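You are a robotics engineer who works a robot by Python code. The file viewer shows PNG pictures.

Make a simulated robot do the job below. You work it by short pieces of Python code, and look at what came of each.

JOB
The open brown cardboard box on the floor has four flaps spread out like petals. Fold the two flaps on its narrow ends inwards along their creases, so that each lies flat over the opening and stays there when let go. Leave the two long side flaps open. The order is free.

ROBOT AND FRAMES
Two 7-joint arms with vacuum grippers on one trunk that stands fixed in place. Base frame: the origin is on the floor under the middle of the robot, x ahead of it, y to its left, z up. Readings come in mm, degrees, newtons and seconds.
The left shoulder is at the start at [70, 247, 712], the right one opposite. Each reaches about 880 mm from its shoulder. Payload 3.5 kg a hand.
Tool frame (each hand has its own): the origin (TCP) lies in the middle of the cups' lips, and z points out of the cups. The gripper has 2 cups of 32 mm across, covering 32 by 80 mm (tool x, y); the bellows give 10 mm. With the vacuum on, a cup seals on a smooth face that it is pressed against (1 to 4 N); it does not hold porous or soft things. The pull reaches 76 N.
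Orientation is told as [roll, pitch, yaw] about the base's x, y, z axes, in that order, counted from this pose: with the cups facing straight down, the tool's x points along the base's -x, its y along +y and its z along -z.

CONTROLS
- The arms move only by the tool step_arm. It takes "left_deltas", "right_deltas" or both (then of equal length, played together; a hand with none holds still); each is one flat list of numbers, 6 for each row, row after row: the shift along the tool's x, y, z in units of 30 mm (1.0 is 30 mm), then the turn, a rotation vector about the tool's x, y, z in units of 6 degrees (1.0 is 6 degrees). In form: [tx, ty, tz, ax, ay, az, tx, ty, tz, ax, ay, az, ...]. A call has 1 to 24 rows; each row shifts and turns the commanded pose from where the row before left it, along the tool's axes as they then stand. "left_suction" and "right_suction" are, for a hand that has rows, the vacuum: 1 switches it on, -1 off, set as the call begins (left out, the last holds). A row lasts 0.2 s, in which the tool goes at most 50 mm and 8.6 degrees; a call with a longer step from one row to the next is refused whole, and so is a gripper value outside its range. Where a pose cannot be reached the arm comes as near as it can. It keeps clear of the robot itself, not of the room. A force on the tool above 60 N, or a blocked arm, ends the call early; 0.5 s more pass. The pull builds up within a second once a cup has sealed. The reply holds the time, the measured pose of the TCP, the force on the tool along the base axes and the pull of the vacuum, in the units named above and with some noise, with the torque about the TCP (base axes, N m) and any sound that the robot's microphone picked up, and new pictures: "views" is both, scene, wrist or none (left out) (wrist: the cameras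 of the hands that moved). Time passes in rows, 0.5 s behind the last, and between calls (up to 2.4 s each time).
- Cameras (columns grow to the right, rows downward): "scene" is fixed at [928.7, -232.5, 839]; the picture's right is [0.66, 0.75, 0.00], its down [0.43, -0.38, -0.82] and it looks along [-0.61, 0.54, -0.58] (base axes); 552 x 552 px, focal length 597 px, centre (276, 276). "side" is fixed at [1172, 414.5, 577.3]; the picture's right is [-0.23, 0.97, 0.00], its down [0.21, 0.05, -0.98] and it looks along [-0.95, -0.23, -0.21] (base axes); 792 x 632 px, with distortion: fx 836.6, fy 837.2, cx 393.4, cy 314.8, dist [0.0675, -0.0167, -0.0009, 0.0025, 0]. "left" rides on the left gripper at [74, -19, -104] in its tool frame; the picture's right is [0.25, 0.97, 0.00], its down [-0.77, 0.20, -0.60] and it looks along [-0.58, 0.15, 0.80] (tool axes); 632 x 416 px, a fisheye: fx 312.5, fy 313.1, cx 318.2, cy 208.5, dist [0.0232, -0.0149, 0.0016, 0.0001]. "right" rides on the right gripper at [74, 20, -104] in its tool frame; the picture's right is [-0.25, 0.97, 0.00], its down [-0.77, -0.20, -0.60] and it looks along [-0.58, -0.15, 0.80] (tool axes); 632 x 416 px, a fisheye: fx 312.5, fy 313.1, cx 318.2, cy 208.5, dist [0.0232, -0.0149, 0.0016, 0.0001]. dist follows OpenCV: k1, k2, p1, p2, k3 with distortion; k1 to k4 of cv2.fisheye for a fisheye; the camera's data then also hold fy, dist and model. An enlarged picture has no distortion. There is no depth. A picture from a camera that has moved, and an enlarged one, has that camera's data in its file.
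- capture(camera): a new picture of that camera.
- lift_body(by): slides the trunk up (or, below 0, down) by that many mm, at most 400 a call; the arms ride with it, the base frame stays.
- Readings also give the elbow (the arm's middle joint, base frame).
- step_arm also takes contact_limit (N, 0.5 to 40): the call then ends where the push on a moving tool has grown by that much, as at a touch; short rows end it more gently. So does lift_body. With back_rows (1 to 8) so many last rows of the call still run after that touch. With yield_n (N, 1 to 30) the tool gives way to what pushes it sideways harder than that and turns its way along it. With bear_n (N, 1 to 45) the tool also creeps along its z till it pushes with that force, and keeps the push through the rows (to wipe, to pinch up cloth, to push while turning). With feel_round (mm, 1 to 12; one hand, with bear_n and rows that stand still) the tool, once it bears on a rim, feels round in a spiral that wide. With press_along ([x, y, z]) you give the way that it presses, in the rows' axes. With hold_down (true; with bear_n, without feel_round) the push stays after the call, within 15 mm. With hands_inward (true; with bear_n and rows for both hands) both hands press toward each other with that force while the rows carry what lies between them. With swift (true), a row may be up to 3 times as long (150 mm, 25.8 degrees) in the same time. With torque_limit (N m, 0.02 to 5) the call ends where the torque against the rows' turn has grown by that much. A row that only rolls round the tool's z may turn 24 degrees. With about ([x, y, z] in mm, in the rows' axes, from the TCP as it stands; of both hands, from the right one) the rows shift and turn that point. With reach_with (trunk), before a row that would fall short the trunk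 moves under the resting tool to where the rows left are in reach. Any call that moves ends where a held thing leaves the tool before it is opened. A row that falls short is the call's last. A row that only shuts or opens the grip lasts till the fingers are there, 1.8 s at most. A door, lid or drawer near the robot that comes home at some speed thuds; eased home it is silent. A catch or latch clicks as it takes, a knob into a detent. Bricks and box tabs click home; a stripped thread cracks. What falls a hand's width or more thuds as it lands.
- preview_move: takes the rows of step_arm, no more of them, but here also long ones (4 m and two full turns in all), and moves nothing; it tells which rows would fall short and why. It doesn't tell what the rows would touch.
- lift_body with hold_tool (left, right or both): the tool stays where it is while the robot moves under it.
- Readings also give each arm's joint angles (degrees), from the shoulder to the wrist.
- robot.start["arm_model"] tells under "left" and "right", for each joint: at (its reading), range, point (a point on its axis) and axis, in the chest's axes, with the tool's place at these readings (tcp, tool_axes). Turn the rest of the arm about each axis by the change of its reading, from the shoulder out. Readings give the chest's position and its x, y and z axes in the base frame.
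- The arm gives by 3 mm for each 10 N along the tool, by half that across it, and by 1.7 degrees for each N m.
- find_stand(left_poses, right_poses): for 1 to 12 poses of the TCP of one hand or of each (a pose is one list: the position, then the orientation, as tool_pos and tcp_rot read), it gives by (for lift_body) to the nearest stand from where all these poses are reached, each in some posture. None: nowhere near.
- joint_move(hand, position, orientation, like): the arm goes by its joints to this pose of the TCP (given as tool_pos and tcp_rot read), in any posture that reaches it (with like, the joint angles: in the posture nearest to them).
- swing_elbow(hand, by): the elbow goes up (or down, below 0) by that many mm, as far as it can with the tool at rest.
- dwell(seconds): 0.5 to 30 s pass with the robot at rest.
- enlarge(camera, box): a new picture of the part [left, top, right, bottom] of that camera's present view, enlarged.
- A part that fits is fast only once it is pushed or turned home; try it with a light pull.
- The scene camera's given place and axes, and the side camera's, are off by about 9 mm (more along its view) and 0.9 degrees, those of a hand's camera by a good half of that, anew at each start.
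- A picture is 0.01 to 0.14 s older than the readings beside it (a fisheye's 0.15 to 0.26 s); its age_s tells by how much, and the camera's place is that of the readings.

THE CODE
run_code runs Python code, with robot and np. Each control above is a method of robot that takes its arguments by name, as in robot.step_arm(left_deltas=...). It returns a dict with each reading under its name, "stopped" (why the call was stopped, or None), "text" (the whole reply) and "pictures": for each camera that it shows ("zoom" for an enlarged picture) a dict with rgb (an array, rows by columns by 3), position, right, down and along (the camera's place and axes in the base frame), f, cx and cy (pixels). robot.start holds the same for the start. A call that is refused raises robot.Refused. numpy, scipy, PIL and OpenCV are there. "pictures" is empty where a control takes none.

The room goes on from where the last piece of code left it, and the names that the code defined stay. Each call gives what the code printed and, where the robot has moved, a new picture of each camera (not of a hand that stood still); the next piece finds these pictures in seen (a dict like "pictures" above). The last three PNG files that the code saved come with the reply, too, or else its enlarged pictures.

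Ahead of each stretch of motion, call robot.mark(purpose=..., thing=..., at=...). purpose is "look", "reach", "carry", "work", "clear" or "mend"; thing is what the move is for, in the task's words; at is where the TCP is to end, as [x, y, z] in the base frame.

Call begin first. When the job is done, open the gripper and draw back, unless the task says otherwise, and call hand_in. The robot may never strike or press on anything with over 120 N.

Request:
begin()

```text
The code runs in /workdir/runs/start0.
clock: 0.0
left_tool_pos: [435.5, 461.7, 533.4]
left_tcp_rot: [0.1, 0.0, 0.0]
left_wrist_force: [-0.1, -0.4, 0.2]
left_ft_torque: [0.05, 0.0, 0.01]
left_pull: 0.0
left_joint angles: [149.7, 15.5, -26.9, 115.0, -1.6, -31.3, -30.0]
left_elbow: [265.0, 357.5, 991.1]
right_tool_pos: [482.6, 56.5, 554.6]
right_tcp_rot: [0.1, -0.1, 0.0]
right_wrist_force: [0.6, -0.2, -0.2]
right_ft_torque: [0.02, 0.02, -0.02]
right_pull: 0.1
right_joint angles: [128.3, -7.9, 57.8, 91.0, 50.9, -37.3, 11.0]
right_elbow: [355.0, -171.5, 916.4]
trunk travel left (down, up): [-208.0, 632.0]
chest position: [0.8, -0.4, 711.2]
chest axes: [[1.0, -0.0002, -0.0002], [0.0002, 1.0, -0.0002], [0.0002, 0.0002, 1.0]]
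at 0 s; pictures: scene, right, left, side
```

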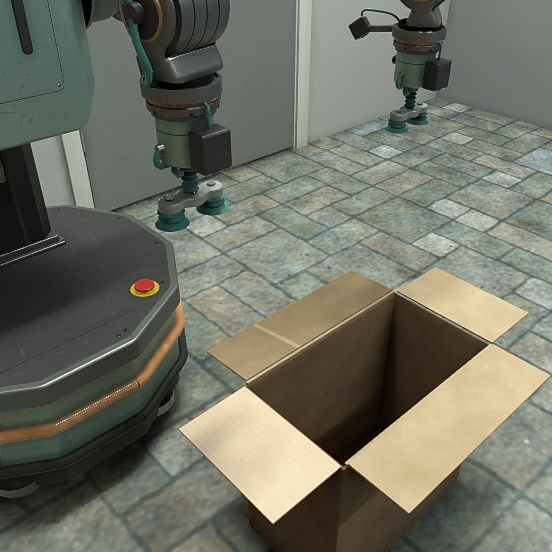

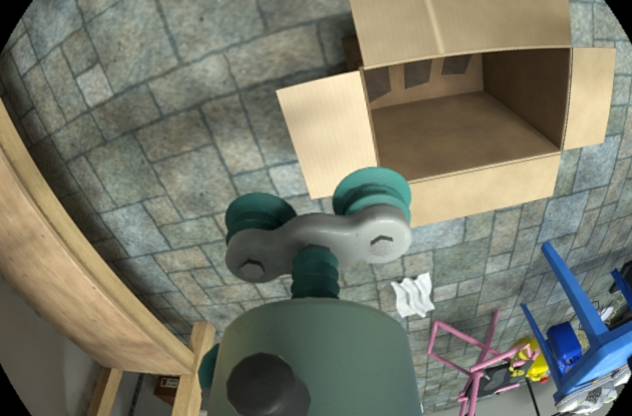

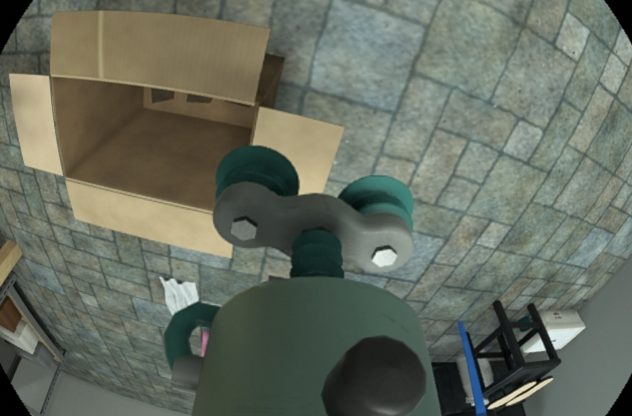

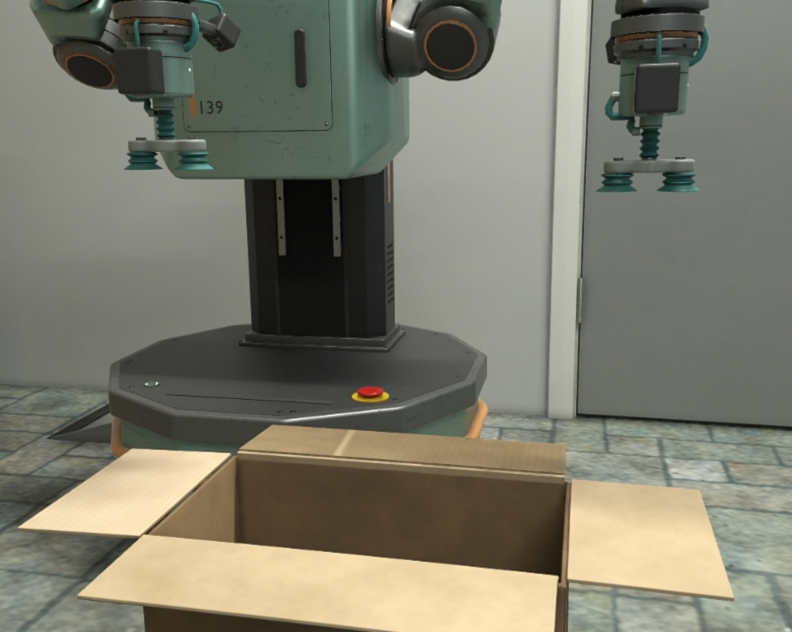

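```python
import json
from PIL import Image
S=robot.start
print(S.keys())
for k,p in S['pictures'].items():
    print(k,{a:b for a,b in p.items() if a!='rgb'}, p['rgb'].shape)
print(S['arm_model'])
for k,p in S['pictures'].items():
    Image.fromarray(p['rgb']).save(f'/tmp/s_{k}.jpg')
z1=robot.enlarge(camera='scene',box=[160,240,552,552])
z2=robot.enlarge(camera='side',box=[0,380,400,632])
z3=robot.enlarge(camera='side',box=[400,380,792,632])
for z in (z1,z2,z3):
    p=z['pictures']['zoom'];print({a:b for a,b in p.items() if a!='rgb'}, p['rgb'].shape)
```

```text
dict_keys(['stopped', 'text', 'clock', 'left_tool_pos', 'left_tcp_rot', 'left_wrist_force', 'left_ft_torque', 'left_pull', 'left_joint angles', 'left_elbow', 'right_tool_pos', 'right_tcp_rot', 'right_wrist_force', 'right_ft_torque', 'right_pull', 'right_joint angles', 'right_elbow', 'trunk travel left (down, up)', 'chest position', 'chest axes', 'pictures', 'arm_model'])
scene {'position': array([ 928.7, -232.5,  839. ]), 'right': array([0.6609, 0.7505, 0.    ]), 'down': array([ 0.432 , -0.3804, -0.8177]), 'along': array([-0.6137,  0.5404, -0.5756]), 'f': 596.6, 'cx': 276.0, 'cy': 276.0, 'age_s': 0.087} (552, 552, 3)
right {'position': array([409.4,  75.6, 657.6]), 'right': array([ 0.2542,  0.9672, -0.0021]), 'down': array([ 0.7706, -0.2011,  0.6048]), 'along': array([ 0.5845, -0.1554, -0.7964]), 'f': 312.5, 'cx': 318.2, 'cy': 208.5, 'fy': 313.1, 'dist': array([ 0.0232, -0.0149,  0.0016,  0.0001]), 'model': 'fisheye', 'age_s': 0.202} (416, 632, 3)
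left {'position': array([361.5, 443.7, 636.1]), 'right': array([-2.526e-01,  9.676e-01,  6.000e-04]), 'down': array([0.771 , 0.201 , 0.6043]), 'along': array([ 0.5845,  0.153 , -0.7968]), 'f': 312.5, 'cx': 318.2, 'cy': 208.5, 'fy': 313.1, 'dist': array([ 0.0232, -0.0149,  0.0016,  0.0001]), 'model': 'fisheye', 'age_s': 0.19} (416, 632, 3)
side {'position': array([1172. ,  414.5,  577.3]), 'right': array([-0.2327,  0.9726,  0.    ]), 'down': array([ 0.2055,  0.0492, -0.9774]), 'along': array([-0.9506, -0.2274, -0.2113]), 'f': 836.6, 'cx': 393.4, 'cy': 314.8, 'fy': 837.2, 'dist': array([ 0.0675, -0.0167, -0.0009,  0.0025,  0.    ]), 'model': 'radial', 'age_s': 0.106} (632, 792, 3)
{'left': {'at': [149.7, 15.49, -26.94, 114.97, -1.55, -31.34, -29.97], 'range': [[-66.0, 170.0], [-23.0, 147.0], [-147.0, 147.0], [2.0, 144.0], [-84.0, 84.0], [-115.0, 115.0], [-172.0, 172.0]], 'point': [[69.9, 174.1, 0.1], [69.9, 246.6, 0.1], [122.0, 275.2, 89.3], [265.6, 355.5, 280.2], [400.5, 441.3, 77.8], [435.5, 461.5, 11.4], [435.5, 461.5, -43.6]], 'axis': [[0.0, -1.0, -0.0002], [-0.8634, -0.0001, 0.5045], [-0.4861, -0.2669, -0.8321], [-0.5114, 0.8591, 0.0232], [0.7399, 0.4264, 0.5204], [0.4994, -0.8664, -0.0001], [-0.0002, -0.0002, 1.0]], 'slides': [False, False, False, False, False, False, False], 'tcp': [435.6, 461.5, -178.6], 'tool_axes': [[-1.0, 0.0002, -0.0002], [0.0002, 1.0, 0.0002], [0.0002, 0.0002, -1.0]]}, 'right': {'at': [128.35, -7.93, 57.75, 91.01, 50.95, -37.27, 11.03], 'range': [[-66.0, 170.0], [-23.0, 147.0], [-147.0, 147.0], [2.0, 144.0], [-84.0, 84.0], [-115.0, 115.0], [-172.0, 172.0]], 'point': [[69.9, -174.3, 0.1], [69.9, -246.8, 0.0], [153.1, -232.1, 65.9], [354.8, -171.6, 204.4], [436.9, 47.0, 94.8], [483.1, 56.0, 33.0], [483.2, 56.0, -22.0]], 'axis': [[0.0, -1.0, -0.0002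], [0.6206, 0.0001, -0.7842], [0.7767, 0.1378, 0.6147], [-0.5825, 0.5283, 0.6177], [-0.7808, -0.1525, -0.606], [0.1915, -0.9815, 0.0002], [0.0006, -0.0001, -1.0]], 'slides': [False, False, False, False, False, False, False], 'tcp': [483.2, 56.0, -157.0], 'tool_axes': [[-1.0, -0.0001, -0.0006], [-0.0001, 1.0, -0.0001], [0.0006, -0.0001, -1.0]]}}
{'position': array([ 928.7, -232.5,  839. ]), 'right': array([0.6609, 0.7505, 0.    ]), 'down': array([ 0.432 , -0.3804, -0.8177]), 'along': array([-0.6137,  0.5404, -0.5756]), 'f': 840.1, 'cx': 163.3, 'cy': 163.3, 'age_s': 0.087} (552, 552, 3)
{'position': array([1172. ,  414.5,  577.3]), 'right': array([-0.2327,  0.9726,  0.    ]), 'down': array([ 0.2055,  0.0492, -0.9774]), 'along': array([-0.9506, -0.2274, -0.2113]), 'f': 1673.8, 'cx': 778.8, 'cy': -1.4, 'age_s': 0.106} (632, 792, 3)
{'position': array([1172. ,  414.5,  577.3]), 'right': array([-0.2327,  0.9726,  0.    ]), 'down': array([ 0.2055,  0.0492, -0.9774]), 'along': array([-0.9506, -0.2274, -0.2113]), 'f': 1719.0, 'cx': -13.0, 'cy': -18.5, 'age_s': 0.106} (632, 792, 3)
at 0 s; pictures: 002_zoom.png, 003_zoom.png, 004_zoom.png
```

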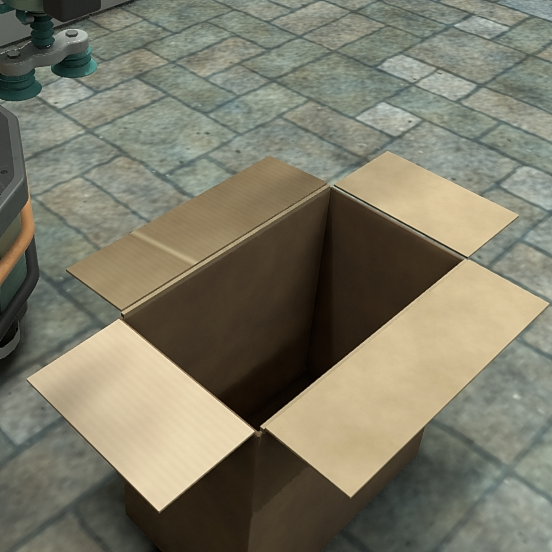

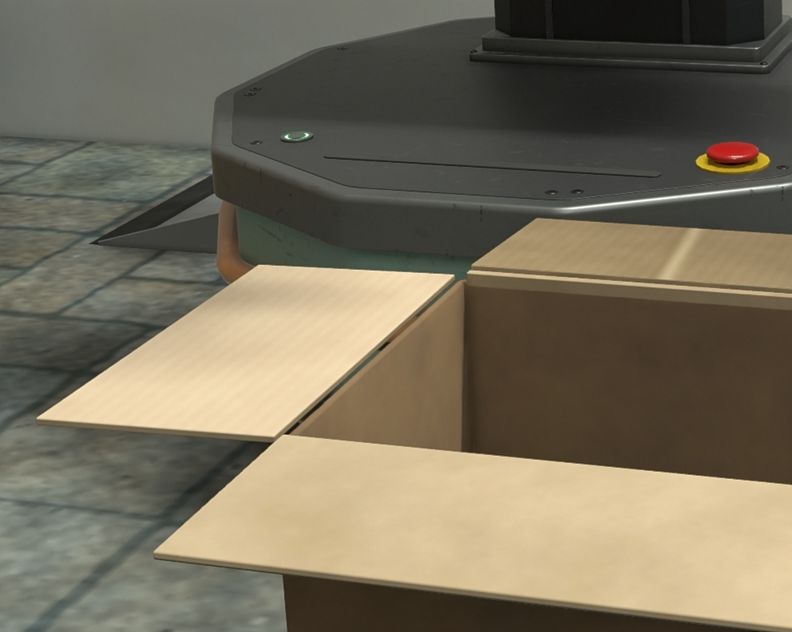

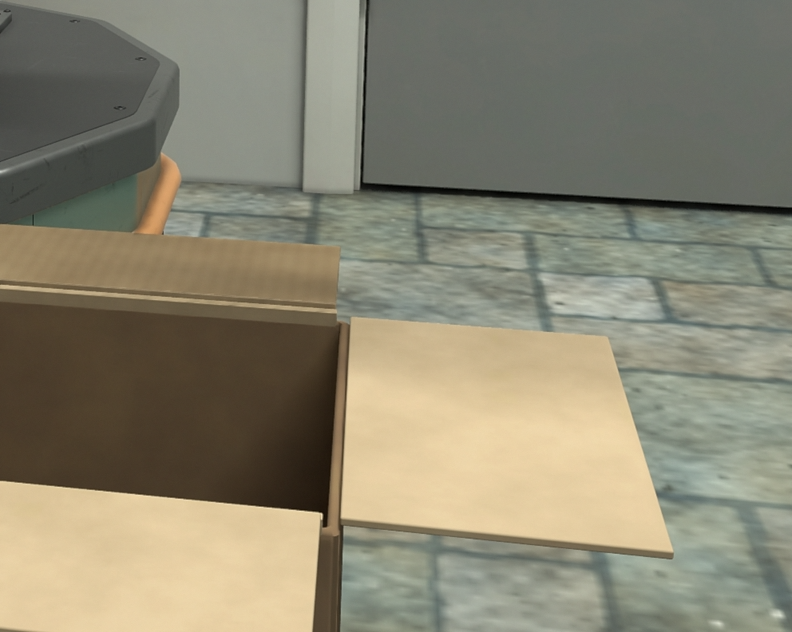

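```python
import cv2
from PIL import ImageDraw
P0=S['pictures']
def ray(p,uv):
    u,v=uv
    K=np.array([[p['f'],0,p['cx']],[0,p.get('fy',p['f']),p['cy']],[0,0,1.]])
    pt=np.array([[[u,v]]],float)
    m=p.get('model')
    if m=='fisheye': x,y=cv2.fisheye.undistortPoints(pt,K,np.array(p['dist'],float))[0,0]
    elif m=='radial': x,y=cv2.undistortPoints(pt,K,np.array(p['dist'],float))[0,0]
    else: x,y=(u-K[0,2])/K[0,0],(v-K[1,2])/K[1,1]
    d=x*np.array(p['right'])+y*np.array(p['down'])+np.array(p['along'])
    return np.array(p['position'],float),d/np.linalg.norm(d)
def proj(p,X):
    X=np.atleast_2d(np.array(X,float))
    R=np.array([p['right'],p['down'],p['along']],float)
    Xc=(X-p['position'])@R.T
    K=np.array([[p['f'],0,p['cx']],[0,p.get('fy',p['f']),p['cy']],[0,0,1.]])
    m=p.get('model')
    if m=='fisheye': uv=cv2.fisheye.projectPoints(Xc[None],np.zeros(3),np.zeros(3),K,np.array(p['dist'],float))[0][0]
    else: uv=cv2.projectPoints(Xc,np.zeros(3),np.zeros(3),K,np.array(p['dist'],float) if m=='radial' else None)[0][:,0]
    return uv
def tri(obs):
    A=np.zeros((3,3));b=np.zeros(3);rs=[]
    for p,uv in obs:
        o,d=ray(p,uv);M=np.eye(3)-np.outer(d,d);A+=M;b+=M@o;rs.append((o,M))
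    X=np.linalg.solve(A,b)
    return X,[round(float(np.linalg.norm(M@(X-o))),1) for o,M in rs]
def atz(p,uv,z):
    o,d=ray(p,uv);return o+d*(z-o[2])/d[2]
def tiles(items,fn,r=14,s=9,cols=4):
    W=2*r*s
    rows=(len(items)+cols-1)//cols
    im=Image.new('RGB',(cols*(W+4),rows*(W+4)))
    for i,(name,p,uv) in enumerate(items):
        u,v=int(round(uv[0])),int(round(uv[1]))
        c=Image.fromarray(p['rgb']).crop((u-r,v-r,u+r,v+r)).resize((W,W),Image.BICUBIC)
        d=ImageDraw.Draw(c);x=(uv[0]-(u-r))*s;y=(uv[1]-(v-r))*s
        d.line([x-8,y,x+8,y],fill='red');d.line([x,y-8,x,y+8],fill='red');d.text((2,2),f'{name} {uv[0]:.1f},{uv[1]:.1f}',fill='blue')
        im.paste(c,((i%cols)*(W+4),(i//cols)*(W+4)))
    im.save(fn)
# R = right narrow flap, L= left ; h hinge, t tip; n near robot, f far
obs={
'Rtn':{'scene':(179.5,429),'side':(131,449),'right':(277,91),'left':(10,73)},
'Rtf':{'scene':(274,522),'side':(19,527),'right':(311,198),'left':(23,165)},
'Rhn':{'scene':(246,387),'side':(231,454),'right':(360,70),'left':(50,76)},
'Rhf':{'scene':(341,465),'side':(140,535),'left':(62,175)},
'Ltn':{'scene':(435.5,268),'side':(699.5,489),'right':(615,47),'left':(345,127)},
'Ltf':{'scene':(528,313),'side':(733,597),'right':(604,143)},
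'Lhn':{'scene':(397,291),'side':(572,480),'right':(572,47),'left':(259,107)},
'Lhf':{'scene':(491,342),'side':(567,580),'right':(563,150)},
'Ntr':{'scene':(207,352),'side':(272,425)},
'Ntl':{'scene':(352,270.5),'side':(565,444)},
'Ftr':{'scene':(409,512),'side':(78,596),'left':(73,219)},
'Ftl':{'scene':(550,375),'right':(555,195),'left':(232,257)},
}
for k,o in obs.items():
    print(k,*[np.round(a,1) for a in tri([(P0[c],uv) for c,uv in o.items() if c in('scene','side') or k=='Ftl'])], *[np.round(a,1) for a in tri([(P0[c],uv) for c,uv in o.items()])])
```

```text
Rtn [496.2  -4.4 283.1] [0.8 0.8] [493.6  -4.5 283.7] [3.  1.1 5.9 8.5]
Rtf [ 6.616e+02 -1.000e-01  2.841e+02] [1. 1.] [658.5  -4.1 286.9] [ 5.6  4.4  2.7 10.5]
Rhn [496.4  97.2 286.2] [1.8 1.8] [493.8  97.6 286.8] [4.1 0.3 5.7 7.2]
Rhf [660.3  99.8 287.7] [1.1 1.1] [657.3  95.9 288.6] [5.  3.3 6.8]
Ltn [491.8 503.6 289. ] [5.9 5.9] [493.  506.5 290.3] [8.4 4.5 5.3 4.6]
Ltf [655.4 505.9 289.4] [4.4 4.4] [660.  503.9 294. ] [6.7 3.8 3.7]
Lhn [491.5 404.4 287.8] [3.8 3.8] [493.8 405.6 289.8] [5.9 2.5 5.9 3.3]
Lhf [655.8 406.4 288.4] [2.5 2.5] [659.8 405.3 292.1] [4.6 2.5 3.1]
Ntr [406.1 101.3 282.6] [2.4 2.4] [406.1 101.3 282.6] [2.4 2.4]
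Ntl [405.2 395.4 286.5] [4.3 4.3] [405.2 395.4 286.5] [4.3 4.3]
Ftr [747.8 107.9 291. ] [0.9 0.9] [745.5 102.6 293.5] [4.9 5.5 8.4]
Ftl [745.2 400.5 294.9] [2.9 5.2 2.8] [745.2 400.5 294.9] [2.9 5.2 2.8]
at 0 s; pictures: none, as the robot has not moved
```

```python
items=[(k+' '+c,P0[c],uv) for k,o in obs.items() for c,uv in o.items()]
tiles(items[:20],'t1.png',r=11,s=10,cols=5)
tiles(items[20:],'t2.png',r=11,s=10,cols=5)
zs=[robot.enlarge(camera='side',box=b)['pictures']['zoom'] for b in ([90,0,270,190],[570,0,740,210])]
Image.fromarray(np.hstack([z['rgb'] for z in zs])).save('t3.png')
for p in zs: print({a:b for a,b in p.items() if a!='rgb'})
```

```text
{'position': array([1172. ,  414.5,  577.3]), 'right': array([-0.2327,  0.9726,  0.    ]), 'down': array([ 0.2055,  0.0492, -0.9774]), 'along': array([-0.9506, -0.2274, -0.2113]), 'f': 2818.5, 'cx': 1109.7, 'cy': 1048.5, 'age_s': 0.106}
{'position': array([1172. ,  414.5,  577.3]), 'right': array([-0.2327,  0.9726,  0.    ]), 'down': array([ 0.2055,  0.0492, -0.9774]), 'along': array([-0.9506, -0.2274, -0.2113]), 'f': 2554.1, 'cx': -390.8, 'cy': 947.2, 'age_s': 0.106}
at 0 s; pictures: t1.png, t2.png, t3.png
```

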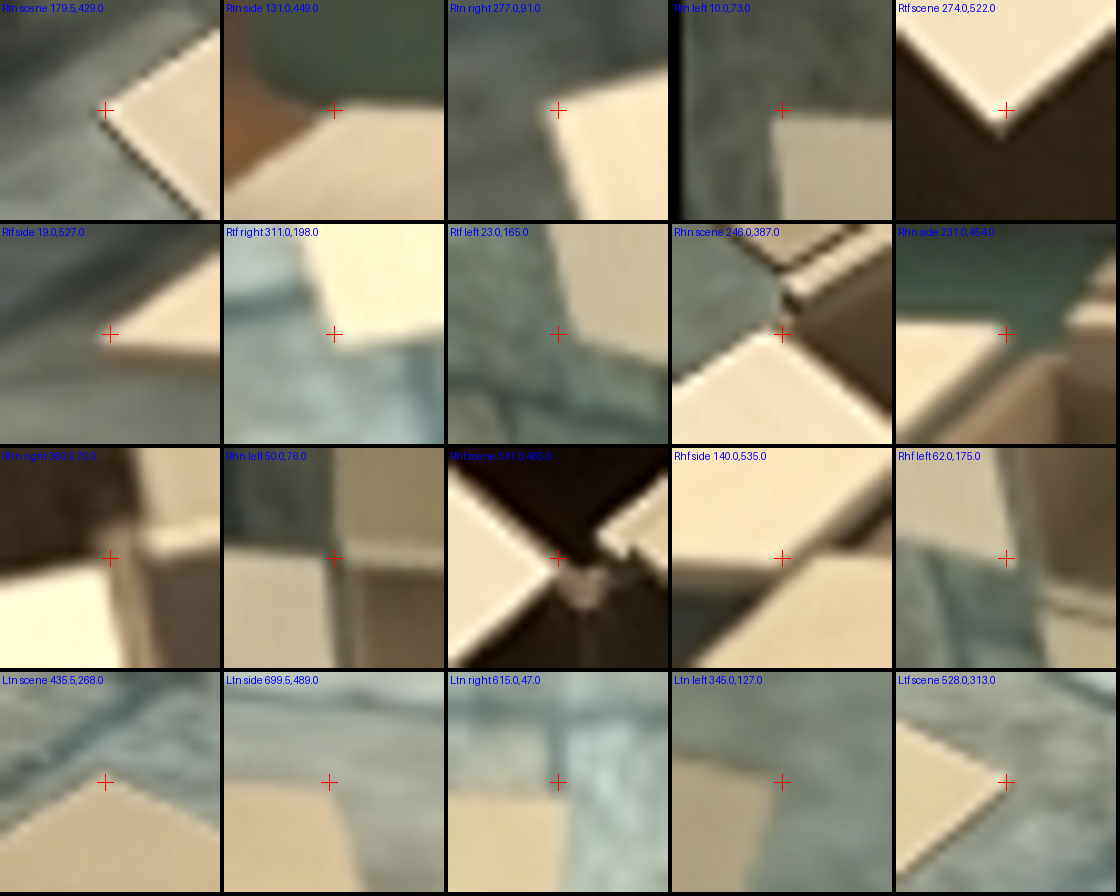

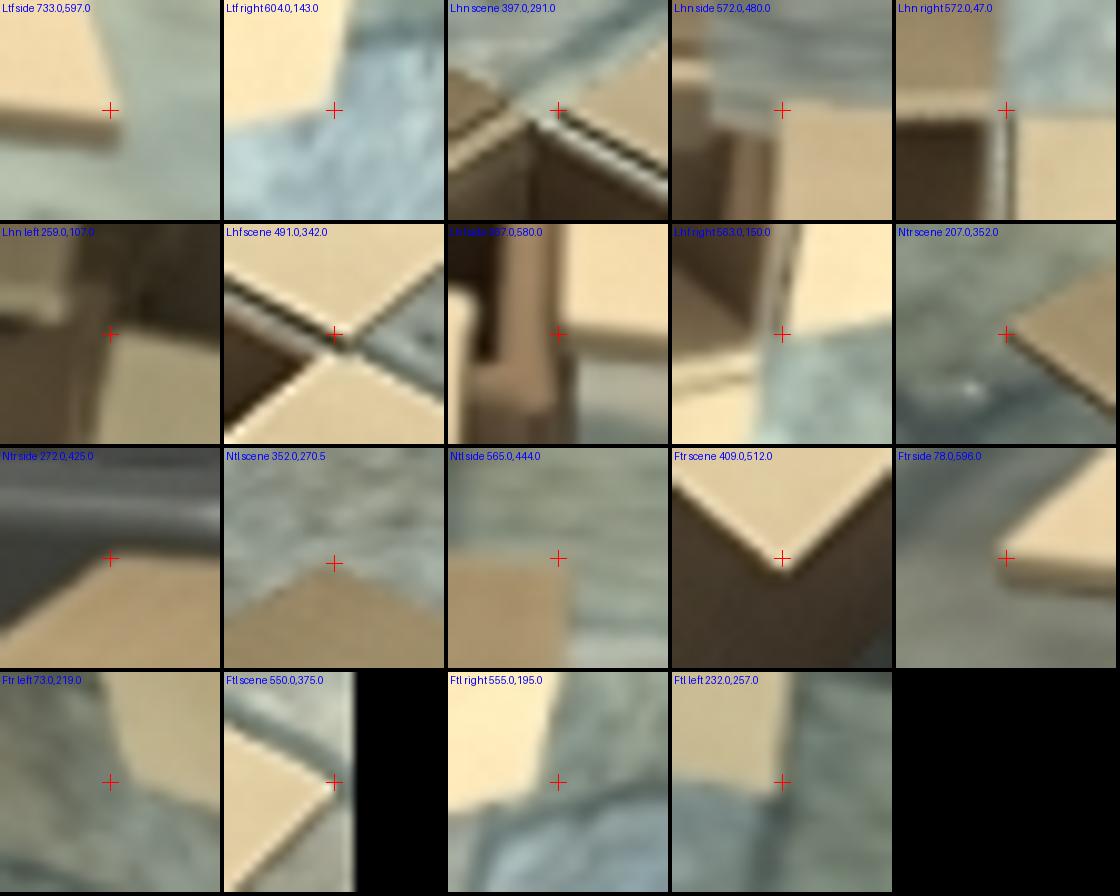

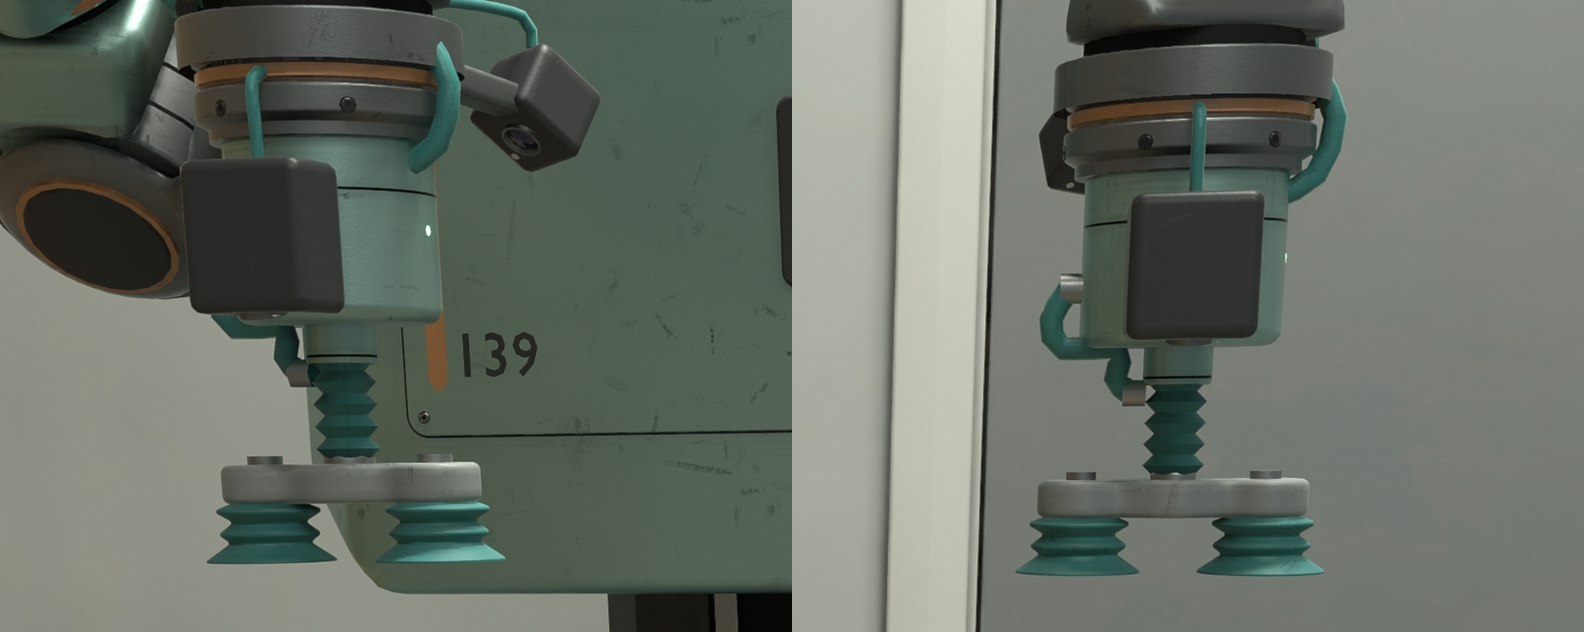

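```python
zc=[robot.enlarge(camera='scene',box=b)['pictures']['zoom'] for b in ([145,150,245,250],[360,60,452,152])]
Image.fromarray(np.hstack([z['rgb'] for z in zc])).save('t3.png')
for p in zc: print({a:b for a,b in p.items() if a!='rgb'})
for h,z in zip(('right','left'),zc):
    t=np.array(S[h+'_tool_pos']);print(proj(z,[t-[0,24,0],t+[0,24,0]]))
for h,z in zip(('right','left'),zs):
    t=np.array(S[h+'_tool_pos']);print(proj(z,[t-[0,24,0],t+[0,24,0]]))
zz=[robot.enlarge(camera='side',box=b)['pictures']['zoom'] for b in ([120,430,260,560],[510,460,650,600])]
Image.fromarray(np.hstack([z['rgb'] for z in zz])).save('t4.png')
```

```text
{'position': array([ 928.7, -232.5,  839. ]), 'right': array([0.6609, 0.7505, 0.    ]), 'down': array([ 0.432 , -0.3804, -0.8177]), 'along': array([-0.6137,  0.5404, -0.5756]), 'f': 3293.2, 'cx': 723.1, 'cy': 695.5, 'age_s': 0.087}
{'position': array([ 928.7, -232.5,  839. ]), 'right': array([0.6609, 0.7505, 0.    ]), 'down': array([ 0.432 , -0.3804, -0.8177]), 'along': array([-0.6137,  0.5404, -0.5756]), 'f': 3579.5, 'cx': -504.0, 'cy': 1296.0, 'age_s': 0.087}
[[178.96723313 349.73607298]
 [397.80138342 265.3956684 ]]
[[249.697722   367.37049262]
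 [375.92151637 319.75180667]]
[[313.17055985 526.76496163]
 [480.11555096 528.07095006]]
[[312.72235601 557.97701494]
 [495.8099963  560.54959206]]
at 0 s; pictures: t3.png, t4.png
```

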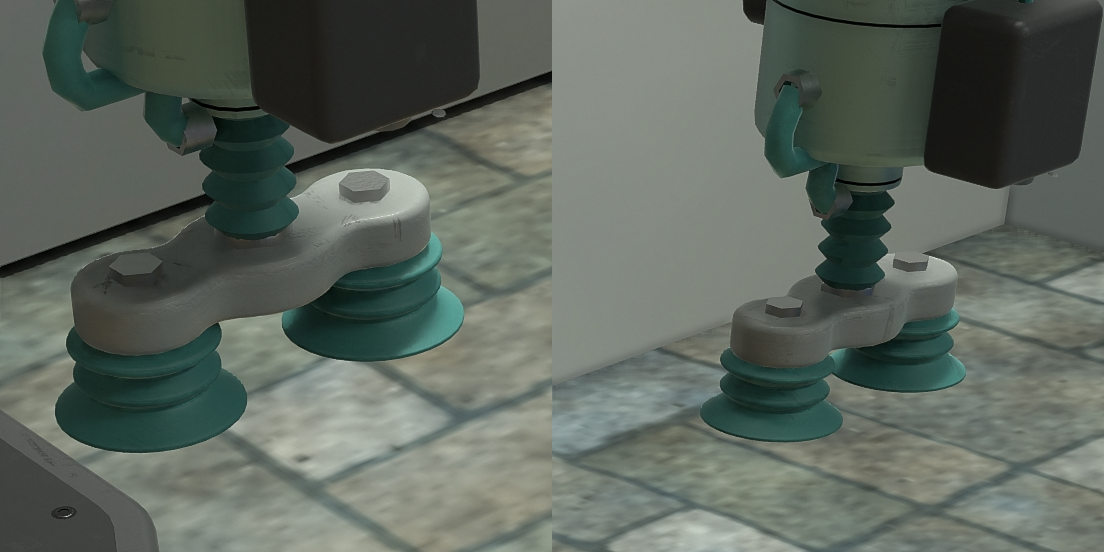

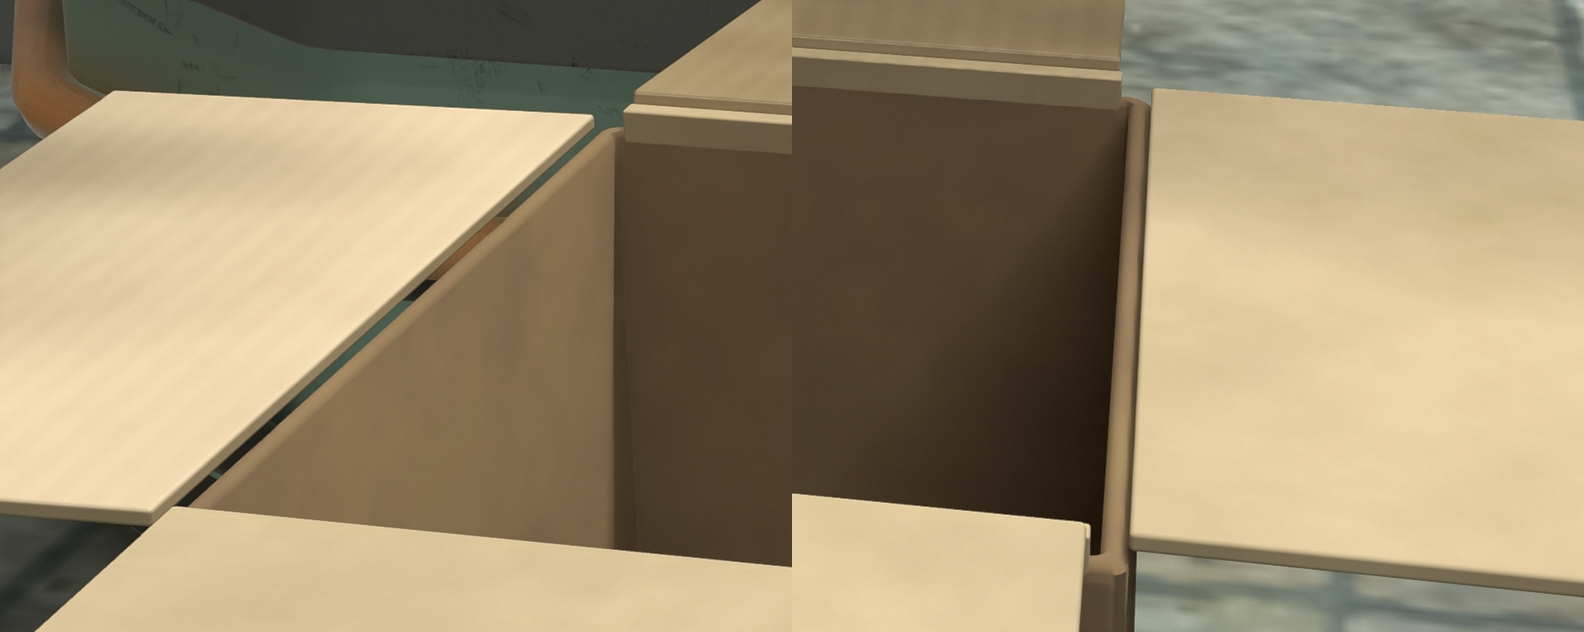

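```python
from scipy.optimize import least_squares
from scipy.spatial.transform import Rotation as Rot
obs={
'Rtn':{'scene':(178.3,428.8),'side':(131,448.3),'right':(275.5,90.5),'left':(8.8,73.5)},
'Rtf':{'scene':(273.3,523.7),'side':(17.5,528),'right':(311,200),'left':(25,165.7)},
'Rhn':{'scene':(244.7,386.2),'side':(231,452.8),'right':(359.5,70.3),'left':(49.2,76)},
'Rhf':{'scene':(341,466.2),'side':(138,536),'left':(63,176.3)},
'Ltn':{'scene':(435.5,267.1),'side':(699.7,489.4),'right':(616,48.2),'left':(345,127)},
'Ltf':{'scene':(528.3,313),'side':(734.2,597.7),'right':(603.7,142.5)},
'Lhn':{'scene':(397,290.4),'side':(571.7,479.5),'right':(573,47.5),'left':(259.3,106.8)},
'Lhf':{'scene':(492,342.8),'side':(567.5,579),'right':(563.5,150.3)},
'Ntr':{'scene':(207,351.2),'side':(272,424.3)},
'Ntl':{'scene':(351.7,270.5),'side':(566.7,444.4)},
'Ftr':{'scene':(409,513.7),'side':(76.3,595.8),'left':(75.2,218.8)},
'Ftl':{'scene':(550.5,375.6),'right':(553,195.4),'left':(231.3,258.5)},
}
known=[]
for h,z,uvs in (('right',zs[0],[(272,561),(440,559.5)]),('left',zs[1],[(285,573),(468.5,573)])):
    t=np.array(S[h+'_tool_pos'])
    for s,uv in zip((-1,1),uvs): known.append(('side',z,t+[0,24*s,0],uv))
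for h,z,uvs in (('right',zc[0],[(151,405),(373.5,318.5)]),('left',zc[1],[(220,415.5),(346.5,368.5)])):
    t=np.array(S[h+'_tool_pos'])
    for s,uv in zip((-1,1),uvs): known.append(('scene',z,t+[0,24*s,0],uv))
cams=['scene','side','right','left']
def adj(p,c):
    q=dict(p);R=Rot.from_rotvec(np.radians(c[3:6])).as_matrix()
    q['position']=np.array(p['position'])+c[:3]
    for a in('right','down','along'):q[a]=R@np.array(p[a])
    return q
names=list(obs)
X0=np.array([tri([(P0[c],uv) for c,uv in obs[k].items()])[0] for k in names])
def res(x):
    C={c:x[6*i:6*i+6] for i,c in enumerate(cams)};X=x[24:].reshape(-1,3);r=[]
    for c in cams:
        s=1 if c in('scene','side') else .55
        r+=list(C[c][:3]/(6*s))+list(C[c][3:]/(.55*s))
    for k,Xk in zip(names,X):
        for c,uv in obs[k].items(): r+=list((proj(adj(P0[c],C[c]),Xk)[0]-uv)/.5)
    for c,z,Xk,uv in known: r+=list((proj(adj(z,C[c]),Xk)[0]-uv)/2.5)
    return np.array(r)
sol=least_squares(res,np.r_[np.zeros(24),X0.ravel()])
CC={c:sol.x[6*i:6*i+6] for i,c in enumerate(cams)}
XX=dict(zip(names,sol.x[24:].reshape(-1,3)))
np.set_printoptions(precision=1,suppress=True,linewidth=160)
print(sol.cost,len(sol.fun));print(CC)
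sd=np.sqrt(np.diag(np.linalg.inv(sol.jac.T@sol.jac)))[24:].reshape(-1,3)
for k,s in zip(names,sd): print(k,XX[k],s)
```

```text
17.41542267915307 118
{'scene': array([-9.7,  2.2, -4.9,  0.6,  0.6, -0.9]), 'side': array([-4.8, -1.9,  3.6, -0.7,  0. , -0.8]), 'right': array([-2.1,  1.8,  0.1,  0.2, -0. ,  0.5]), 'left': array([ 5.5,  0.9, -1.9, -0.1, -0. ,  0.4])}
Rtn [492.3   4.2 296.3] [1.2 0.7 0.7]
Rtf [656.3   4.9 295.7] [1.2 0.7 0.9]
Rhn [492.2 104.6 298.6] [1.2 0.6 0.7]
Rhf [656.5 103.9 298.5] [1.1 0.7 0.9]
Ltn [492.1 509.6 298.6] [1.3 0.7 0.8]
Ltf [655.2 509.3 297.9] [1.2 0.8 1.1]
Lhn [492.4 409.7 298.5] [1.2 0.6 0.8]
Lhf [655.7 409.5 298.2] [1.1 0.8 1. ]
Ntr [405.  110.9 296.1] [1.5 0.7 0.9]
Ntl [404.3 403.9 295.8] [1.6 0.7 0.9]
Ftr [742.2 110.4 301.5] [1.1 0.8 1.1]
Ftl [741.7 403.5 301.4] [1.1 1.  1.4]
at 0 s; pictures: none, as the robot has not moved
```

```python
AM=S['arm_model'];CH=np.array(S['chest position'])
R0=np.diag([-1.,1,-1])
def rpy2R(r): return Rot.from_euler('xyz',r,degrees=True).as_matrix()@R0
def R2rpy(R): return Rot.from_matrix(R@R0.T).as_euler('xyz',degrees=True)
def fk(h,q,dz=0):
    m=AM[h];R=np.eye(3);t=np.zeros(3);pts=[]
    for a,p,ax,qq in zip(m['at'],m['point'],m['axis'],q):
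        p=np.array(p);pts.append(R@p+t+CH+[0,0,dz])
        Rj=Rot.from_rotvec(np.array(ax)*np.radians(qq-a)).as_matrix()
        t=t+R@(p-Rj@p);R=R@Rj
    return R@np.array(m['tcp'])+t+CH+[0,0,dz],R@np.array(m['tool_axes']).T,np.array(pts)
def ik(h,p,R,q0,dz=0):
    rg=np.array(AM[h]['range']);mid=rg.mean(1);hw=(rg[:,1]-rg[:,0])/2
    def f(q):
        pp,RR,_=fk(h,q,dz)
        return np.r_[pp-p,np.degrees(Rot.from_matrix(RR@R.T).as_rotvec())*3,0.002*(q-q0),.5*((q-mid)/hw)**4]
    s=least_squares(f,np.clip(q0,rg[:,0]+1,rg[:,1]-1),bounds=(rg[:,0],rg[:,1]))
    return s.x,np.linalg.norm(s.fun[:6])
SG={'right':1,'left':-1}
def toolR(h,phi,yaw=90,head=0):
    s=SG[h]
    return (Rot.from_euler('z',-s*head,degrees=True)*Rot.from_euler('x',s*phi,degrees=True)*Rot.from_euler('z',s*yaw,degrees=True)).as_matrix()@R0
for h,y in(('right',20),('left',494)):
  for dz in(0,-100,-180):
    for phi in(45,60):
      for head in(0,25):
        R=toolR(h,phi,90,head);q,e=ik(h,np.array([555,y,262.]),R,np.array(AM[h]['at']),dz)
        print(h,dz,phi,head,q,round(e,1),fk(h,q,dz)[2][3])
for phi in(45,55,60):
    print(robot.find_stand(left_poses=[[555,494,262]+list(R2rpy(toolR('left',phi))),[555,340,280,0,0,-90]],right_poses=[[555,20,262]+list(R2rpy(toolR('right',phi))),[555,174,280,0,0,90]])['text'])
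z=robot.enlarge(camera='right',box=[340,20,520,140])
```

```text
right 0 45 0 [ 84.3   9.1  36.5  72.7  -9.2 -19.5 -97.7] 0.0 [ 422.2 -285.2  651.3]
right 0 45 25 [ 84.8  11.6  38.9  85.2  -7.    8.3 -83.5] 0.0 [ 420.9 -299.8  655. ]
right 0 60 0 [ 76.2  12.4  37.7  65.7 -25.9 -26.2 -97.6] 0.0 [ 407.7 -305.6  603.5]
right 0 60 25 [ 77.7  14.8  36.8  81.8 -27.4   7.  -91.8] 0.0 [ 407.3 -320.8  612.1]
right -100 45 0 [ 97.6  13.3  39.1  86.4  -4.5 -18.3 -93.9] 0.0 [ 423.  -310.2  633.9]
right -100 45 25 [ 98.   15.3  41.8  98.1  -0.3   9.3 -77.8] 0.0 [ 420.5 -321.5  637.3]
right -100 60 0 [ 90.5  17.4  38.6  82.8 -21.  -22.  -95.8] 0.0 [ 417.5 -335.6  590.1]
right -100 60 25 [ 91.5  19.4  38.6  97.4 -21.1  11.1 -88.6] 0.0 [ 414.6 -347.5  595.7]
right -180 45 0 [106.8  16.5  42.7  93.2   0.2 -20.1 -90.3] 0.0 [ 410.9 -328.4  610.3]
right -180 45 25 [107.4  18.5  46.2 104.7   6.6   7.  -72.6] 0.0 [ 407.2 -339.2  614.2]
right -180 60 0 [100.1  21.2  41.7  91.6 -15.7 -21.7 -92.9] 0.0 [ 410.  -357.2  568.3]
right -180 60 25 [101.3  23.2  42.5 106.  -13.4  11.5 -84. ] 0.0 [ 405.2 -368.8  574.7]
left 0 45 0 [  62.6   39.9   49.8   16.3   -4.1  -85.5 -131.9] 0.0 [318.3 457.3 560.5]
left 0 45 25 [ 73.8  50.6  27.   44.9 -40.8 -49.4 -88.4] 0.0 [291.3 513.2 618.4]
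left 0 60 0 [  56.6   39.3   63.7   10.3   -0.   -93.6 -136.6] 23.3 [308.9 450.7 538. ]
left 0 60 25 [  52.1   51.5   71.2   32.   -26.1  -70.3 -104.2] 0.0 [258.4 507.3 552.6]
left -100 45 0 [  87.1   50.3   24.7   43.7  -34.6  -75.6 -102.8] 0.0 [307.4 512.6 571.2]
left -100 45 25 [101.5  52.1   3.5  64.1 -41.8 -45.5 -86.6] 0.0 [293.3 527.  625.2]
left -100 60 0 [  69.8   49.    57.3   27.3  -10.6  -95.6 -121.7] 0.0 [303.5 498.7 508.1]
left -100 60 25 [ 80.   61.   37.3  53.9 -43.2 -58.9 -87.4] 0.0 [253.4 549.5 554.2]
left -180 45 0 [104.6  51.5  11.7  53.7 -38.5 -75.5 -96.7] 0.0 [298.6 521.7 559.3]
left -180 45 25 [119.1  50.8  -8.1  72.6 -41.1 -47.3 -84.2] 0.0 [280.  525.8 612.7]
left -180 60 0 [  87.    57.    45.3   44.3  -20.3  -91.1 -108.5] 0.0 [282.5 533.8 498.4]
left -180 60 25 [105.   63.   16.5  65.6 -42.6 -57.  -84.7] 0.0 [242.6 560.6 546.7]
by: None
by: None
by: None
at 0 s; pictures: scene, side, 014_zoom.png
```

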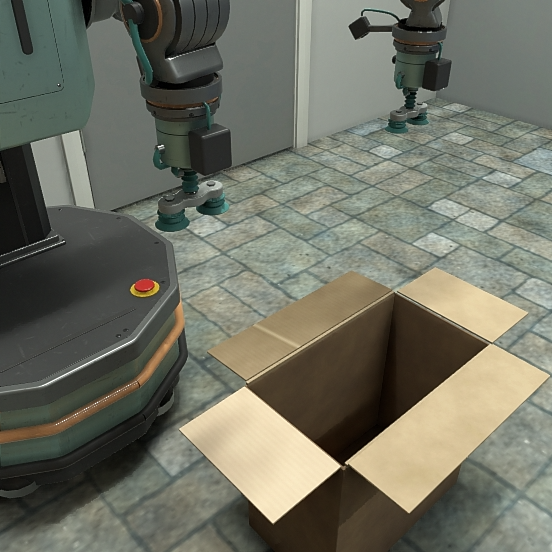

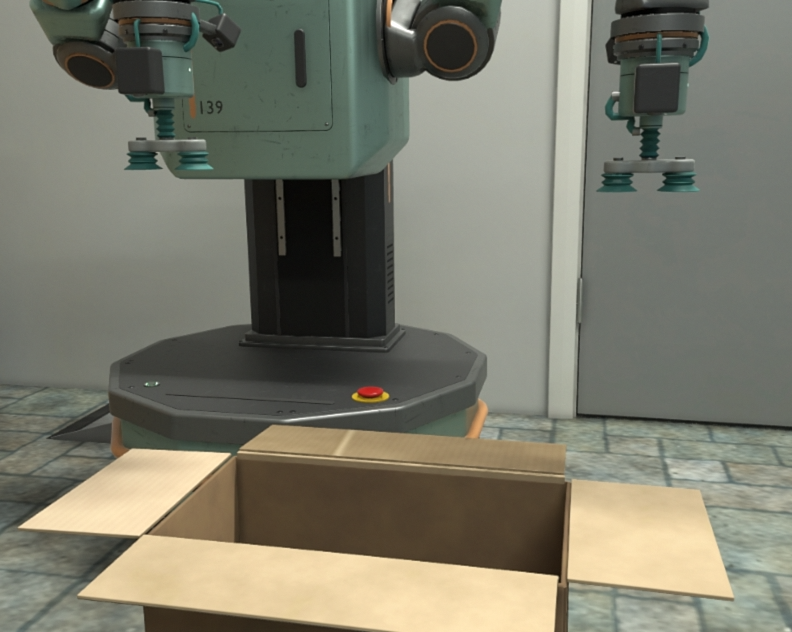

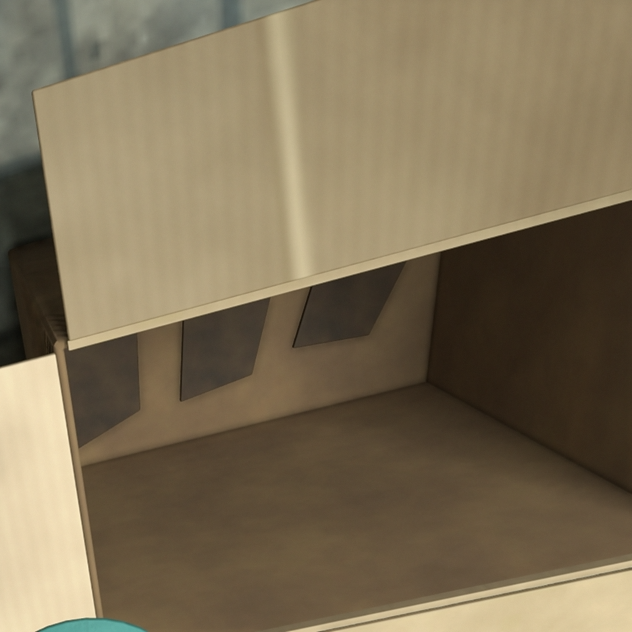

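```python
cur={h:(np.array(S[h+'_tool_pos']),rpy2R(S[h+'_tcp_rot'])) for h in SG}
def rows(start,poses):
    p,R=start;out=[]
    for p2,R2 in poses:
        out+=list(R.T@(np.array(p2)-p)/30)+list(np.degrees(Rot.from_matrix(R.T@R2).as_rotvec())/6)
        p,R=np.array(p2),R2
    return [float(a) for a in out]
for h,y,y2 in(('right',20,174),('left',494,340)):
    for phi,head in((45,0),(60,0),(55,25)):
        pose=[555,y,262]+[float(a) for a in R2rpy(toolR(h,phi,90,head))]
        print(h,phi,head,np.array(pose),robot.find_stand(**{h+'_poses':[pose]})['text'])
        print('   ',robot.preview_move(**{h+'_deltas':rows(cur[h],[(pose[:3],toolR(h,phi,90,head))])})['text'])
    pose=[555,y2,280,0,0,90*SG[h]]
    print(h,pose,robot.find_stand(**{h+'_poses':[pose]})['text'])
    print('   ',robot.preview_move(**{h+'_deltas':rows(cur[h],[(pose[:3],toolR(h,0))])})['text'])
    for dz in(0,-100):print(ik(h,np.array(pose[:3]),toolR(h,0),np.array(AM[h]['at']),dz))
```

```text
right 45 0 [555.  20. 262.   0. -45.  90.] by: -100.0
    every row is in reach
right 60 0 [555.  20. 262.   0. -60.  90.] by: -100.0
    every row is in reach
right 55 25 [555.  20. 262.   0. -55.  65.] by: 0.0
    every row is in reach
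right [555, 174, 280, 0, 0, 90] by: None
    right hand would fall short: row 1 (row 1: joint 2 at its end (1 is at the shoulder); short by 103.0 mm and 30.0 degrees; no clear posture reaches the last pose from here; it does with the tool turned by [11.0, -11.0, 0.0] degrees about the base axes; with reach_with the robot looks for a place from which the rows are in reach)
(array([  51.8,  -23. ,  141.6,   33.5,   57.9,   68.7, -170.5]), np.float64(29.28289353965735))
(array([  86.3,  -23. ,   78.5,   41.4,   73.5,   -4.5, -114.2]), np.float64(26.3159335555552))
left 45 0 [555. 494. 262.  -0. -45. -90.] by: -200.0
    every row is in reach
left 60 0 [555. 494. 262.  -0. -60. -90.] by: -200.0
    left hand would fall short: row 1 (row 1: the arm is stretched; short by 24.0 mm and 8.0 degrees; the last pose is in reach with the trunk moved by -100.0 mm; with reach_with the robot looks for a place from which the rows are in reach)
left 55 25 [555. 494. 262.  -0. -55. -65.] by: -200.0
    every row is in reach
left [555, 340, 280, 0, 0, -90] by: 0.0
    every row is in reach
(array([105.1,   7.9,  -7. ,  85.6,  -5. , -19.3, -97.8]), np.float64(0.00014996031300304718))
(array([119.9,   8.3,  -7.2,  94.9,  -2.4, -24.6, -99.7]), np.float64(0.00015458699011611682))
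at 0 s; pictures: scene, side
```

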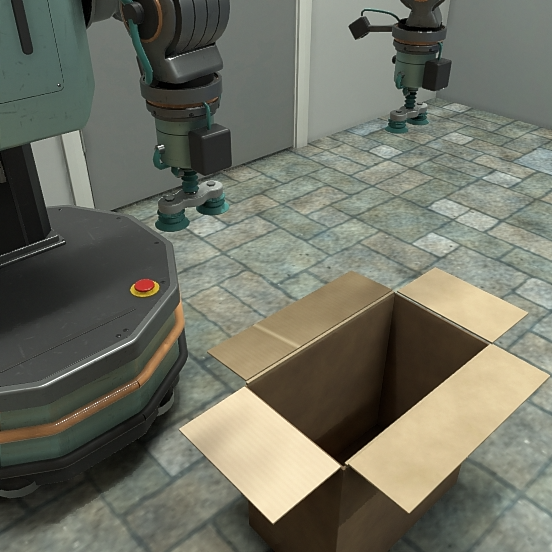

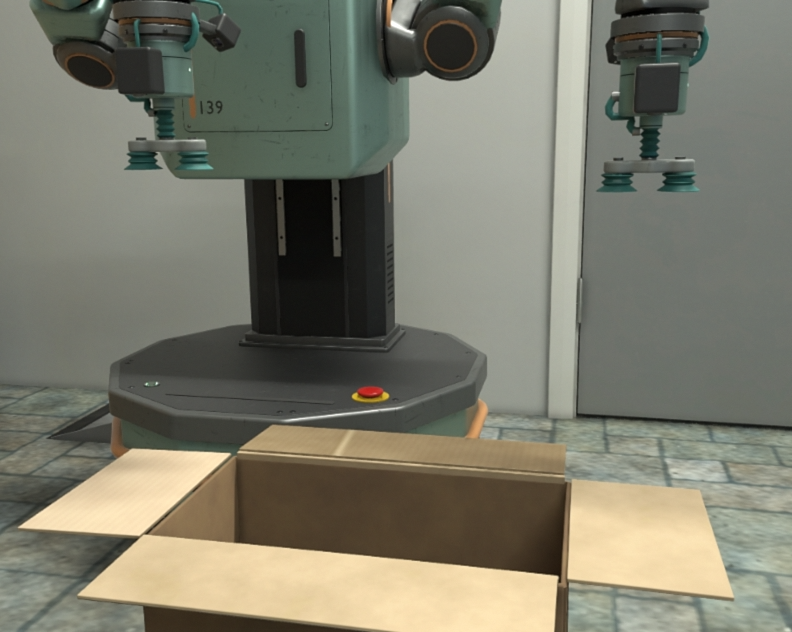

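```python
pr=adj(P0['right'],CC['right'])
print('leg foot',atz(pr,(204,323),0))
for uv in((0,100),(60,215),(130,305),(192,360),(95,365),(0,230)):
    o,d=ray(pr,uv);print(uv,np.round(d*100),[atz(pr,uv,z) for z in (0,300,450)])
HY={'right':106.,'left':408.};HZ=297.;XC=560.
def pose_uz(h,u,z,phi,x=XC): return np.array([x,HY[h]+SG[h]*u,HZ+z]),toolR(h,phi)
def fold_pose(h,th,phi,rc,off=1.5,x=XC):
    # rc: radius of the touching lip
    t=np.radians(th);f=np.radians(phi)
    e=np.array([-np.cos(t),np.sin(t)]);n=np.array([-np.sin(t),-np.cos(t)]);l=np.array([np.cos(f),np.sin(f)])
    c=rc*e+off*n
    tcp=c-16*l if th+phi<=180 else c+16*l
    return pose_uz(h,*tcp,phi,x)
for dz in(-100,-150,-200):
    for phi in(15,20,25,30,35):
        print(dz,phi,[ (q,round(e,1)) for q,e in [ik('right',*fold_pose('right',th,phi,60),np.array([90,0,45,70,10,-20,-95.]),dz) for th in(180,215)]])
```

```text
leg foot [1350.4 -648.9    0. ]
(0, 100) [-14. -82. -56.] [array([ 245.1, -889.9,    0. ]), array([ 319.1, -448.7,  300. ]), array([ 356.1, -228.1,  450. ])]
(60, 215) [ 24. -81. -53.] [array([ 696.9, -923.4,    0. ]), array([ 564.8, -466.9,  300. ]), array([ 498.7, -238.6,  450. ])]
(130, 305) [ 54. -71. -45.] [array([1193.6, -950.8,   -0. ]), array([ 834.9, -481.8,  300. ]), array([ 655.6, -247.3,  450. ])]
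(192, 360) [ 73. -57. -37.] [array([1690.5, -928. ,    0. ]), array([1105.1, -469.4,  300. ]), array([ 812.5, -240.1,  450. ])]
(95, 365) [ 56. -79. -25.] [array([ 1863.1, -1948.2,     0. ]), array([ 1199. , -1024.2,   300. ]), array([ 867. , -562.2,  450. ])]
(0, 230) [ 15. -91. -39.] [array([  656.7, -1456.4,    -0. ]), array([ 542.9, -756.8,  300. ]), array([ 486. , -406.9,  450. ])]
-100 15 [(array([ 96.5, -22. ,  57.9,  49.6,  49.6, -29.2, -96.8]), np.float64(0.0)), (array([ 91.9, -20.9,  58.3,  48.4,  49.8, -25.7, -99.8]), np.float64(0.0))]
-100 20 [(array([ 94.9, -16.8,  63.4,  54.5,  48.2, -24. , -98.2]), np.float64(0.0)), (array([  90.6,  -15.8,   63.2,   53.5,   47.7,  -21.1, -101. ]), np.float64(0.0))]
-100 25 [(array([ 93.5, -12.4,  66.2,  59.2,  44.6, -20.8, -98.4]), np.float64(0.0)), (array([  89.6,  -11.5,   65.5,   58.3,   43.6,  -18.6, -101.1]), np.float64(0.0))]
-100 30 [(array([ 92.5,  -8.5,  67.4,  63.3,  39.9, -18.9, -98.1]), np.float64(0.0)), (array([  88.8,   -7.8,   66.1,   62.3,   38.4,  -17.2, -100.7]), np.float64(0.0))]
-100 35 [(array([ 91.5,  -5.2,  67.4,  66.8,  34.2, -17.7, -97.7]), np.float64(0.0)), (array([  88. ,   -4.6,   65.7,   65.6,   32.3,  -16.6, -100.1]), np.float64(0.0))]
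-150 15 [(array([103.1, -20.9,  59. ,  53.5,  49.7, -32.9, -93.5]), np.float64(0.0)), (array([ 98.5, -19.4,  60.1,  53.5,  50.8, -28.2, -96.6]), np.float64(0.0))]
-150 20 [(array([101.4, -15.9,  63.9,  58.2,  48.2, -27.7, -94.4]), np.float64(0.0)), (array([ 97.1, -14.5,  64.1,  58.4,  48.3, -23.9, -97. ]), np.float64(0.0))]
-150 25 [(array([ 99.9, -11.5,  66.7,  62.7,  44.9, -24.2, -94.3]), np.float64(0.0)), (array([ 95.9, -10.3,  66.3,  62.8,  44.3, -21.1, -96.8]), np.float64(0.0))]
-150 30 [(array([ 98.6,  -7.6,  68. ,  66.8,  40.5, -21.8, -94. ]), np.float64(0.0)), (array([ 94.8,  -6.5,  67.1,  66.7,  39.4, -19.3, -96.4]), np.float64(0.0))]
-150 35 [(array([ 97.4,  -4.2,  68.3,  70.3,  35.2, -20.1, -93.6]), np.float64(0.0)), (array([ 93.9,  -3.3,  66.9,  70. ,  33.6, -18.2, -96. ]), np.float64(0.0))]
-200 15 [(array([109.8, -20.4,  58.5,  55.8,  48.4, -38.1, -90.1]), np.float64(0.0)), (array([105.2, -18.6,  60.3,  56.8,  50.3, -32.6, -93.1]), np.float64(0.0))]
-200 20 [(array([107.9, -15.4,  63.6,  60.3,  47.4, -32.7, -90.9]), np.float64(0.0)), (array([103.6, -13.8,  64.3,  61.5,  48.1, -28.2, -93.3]), np.float64(0.0))]
-200 25 [(array([106.2, -11. ,  66.7,  64.7,  44.6, -28.7, -90.7]), np.float64(0.0)), (array([102.2,  -9.6,  66.6,  65.8,  44.4, -24.9, -92.9]), np.float64(0.0))]
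-200 30 [(array([104.6,  -7.1,  68.4,  68.7,  40.6, -25.7, -90.3]), np.float64(0.0)), (array([100.9,  -5.8,  67.7,  69.6,  39.9, -22.6, -92.5]), np.float64(0.0))]
-200 35 [(array([103.2,  -3.6,  69.1,  72.2,  35.8, -23.4, -89.8]), np.float64(0.0)), (array([ 99.8,  -2.5,  67.9,  72.9,  34.5, -20.9, -92. ]), np.float64(0.0))]
at 0 s; pictures: none, as the robot has not moved
```

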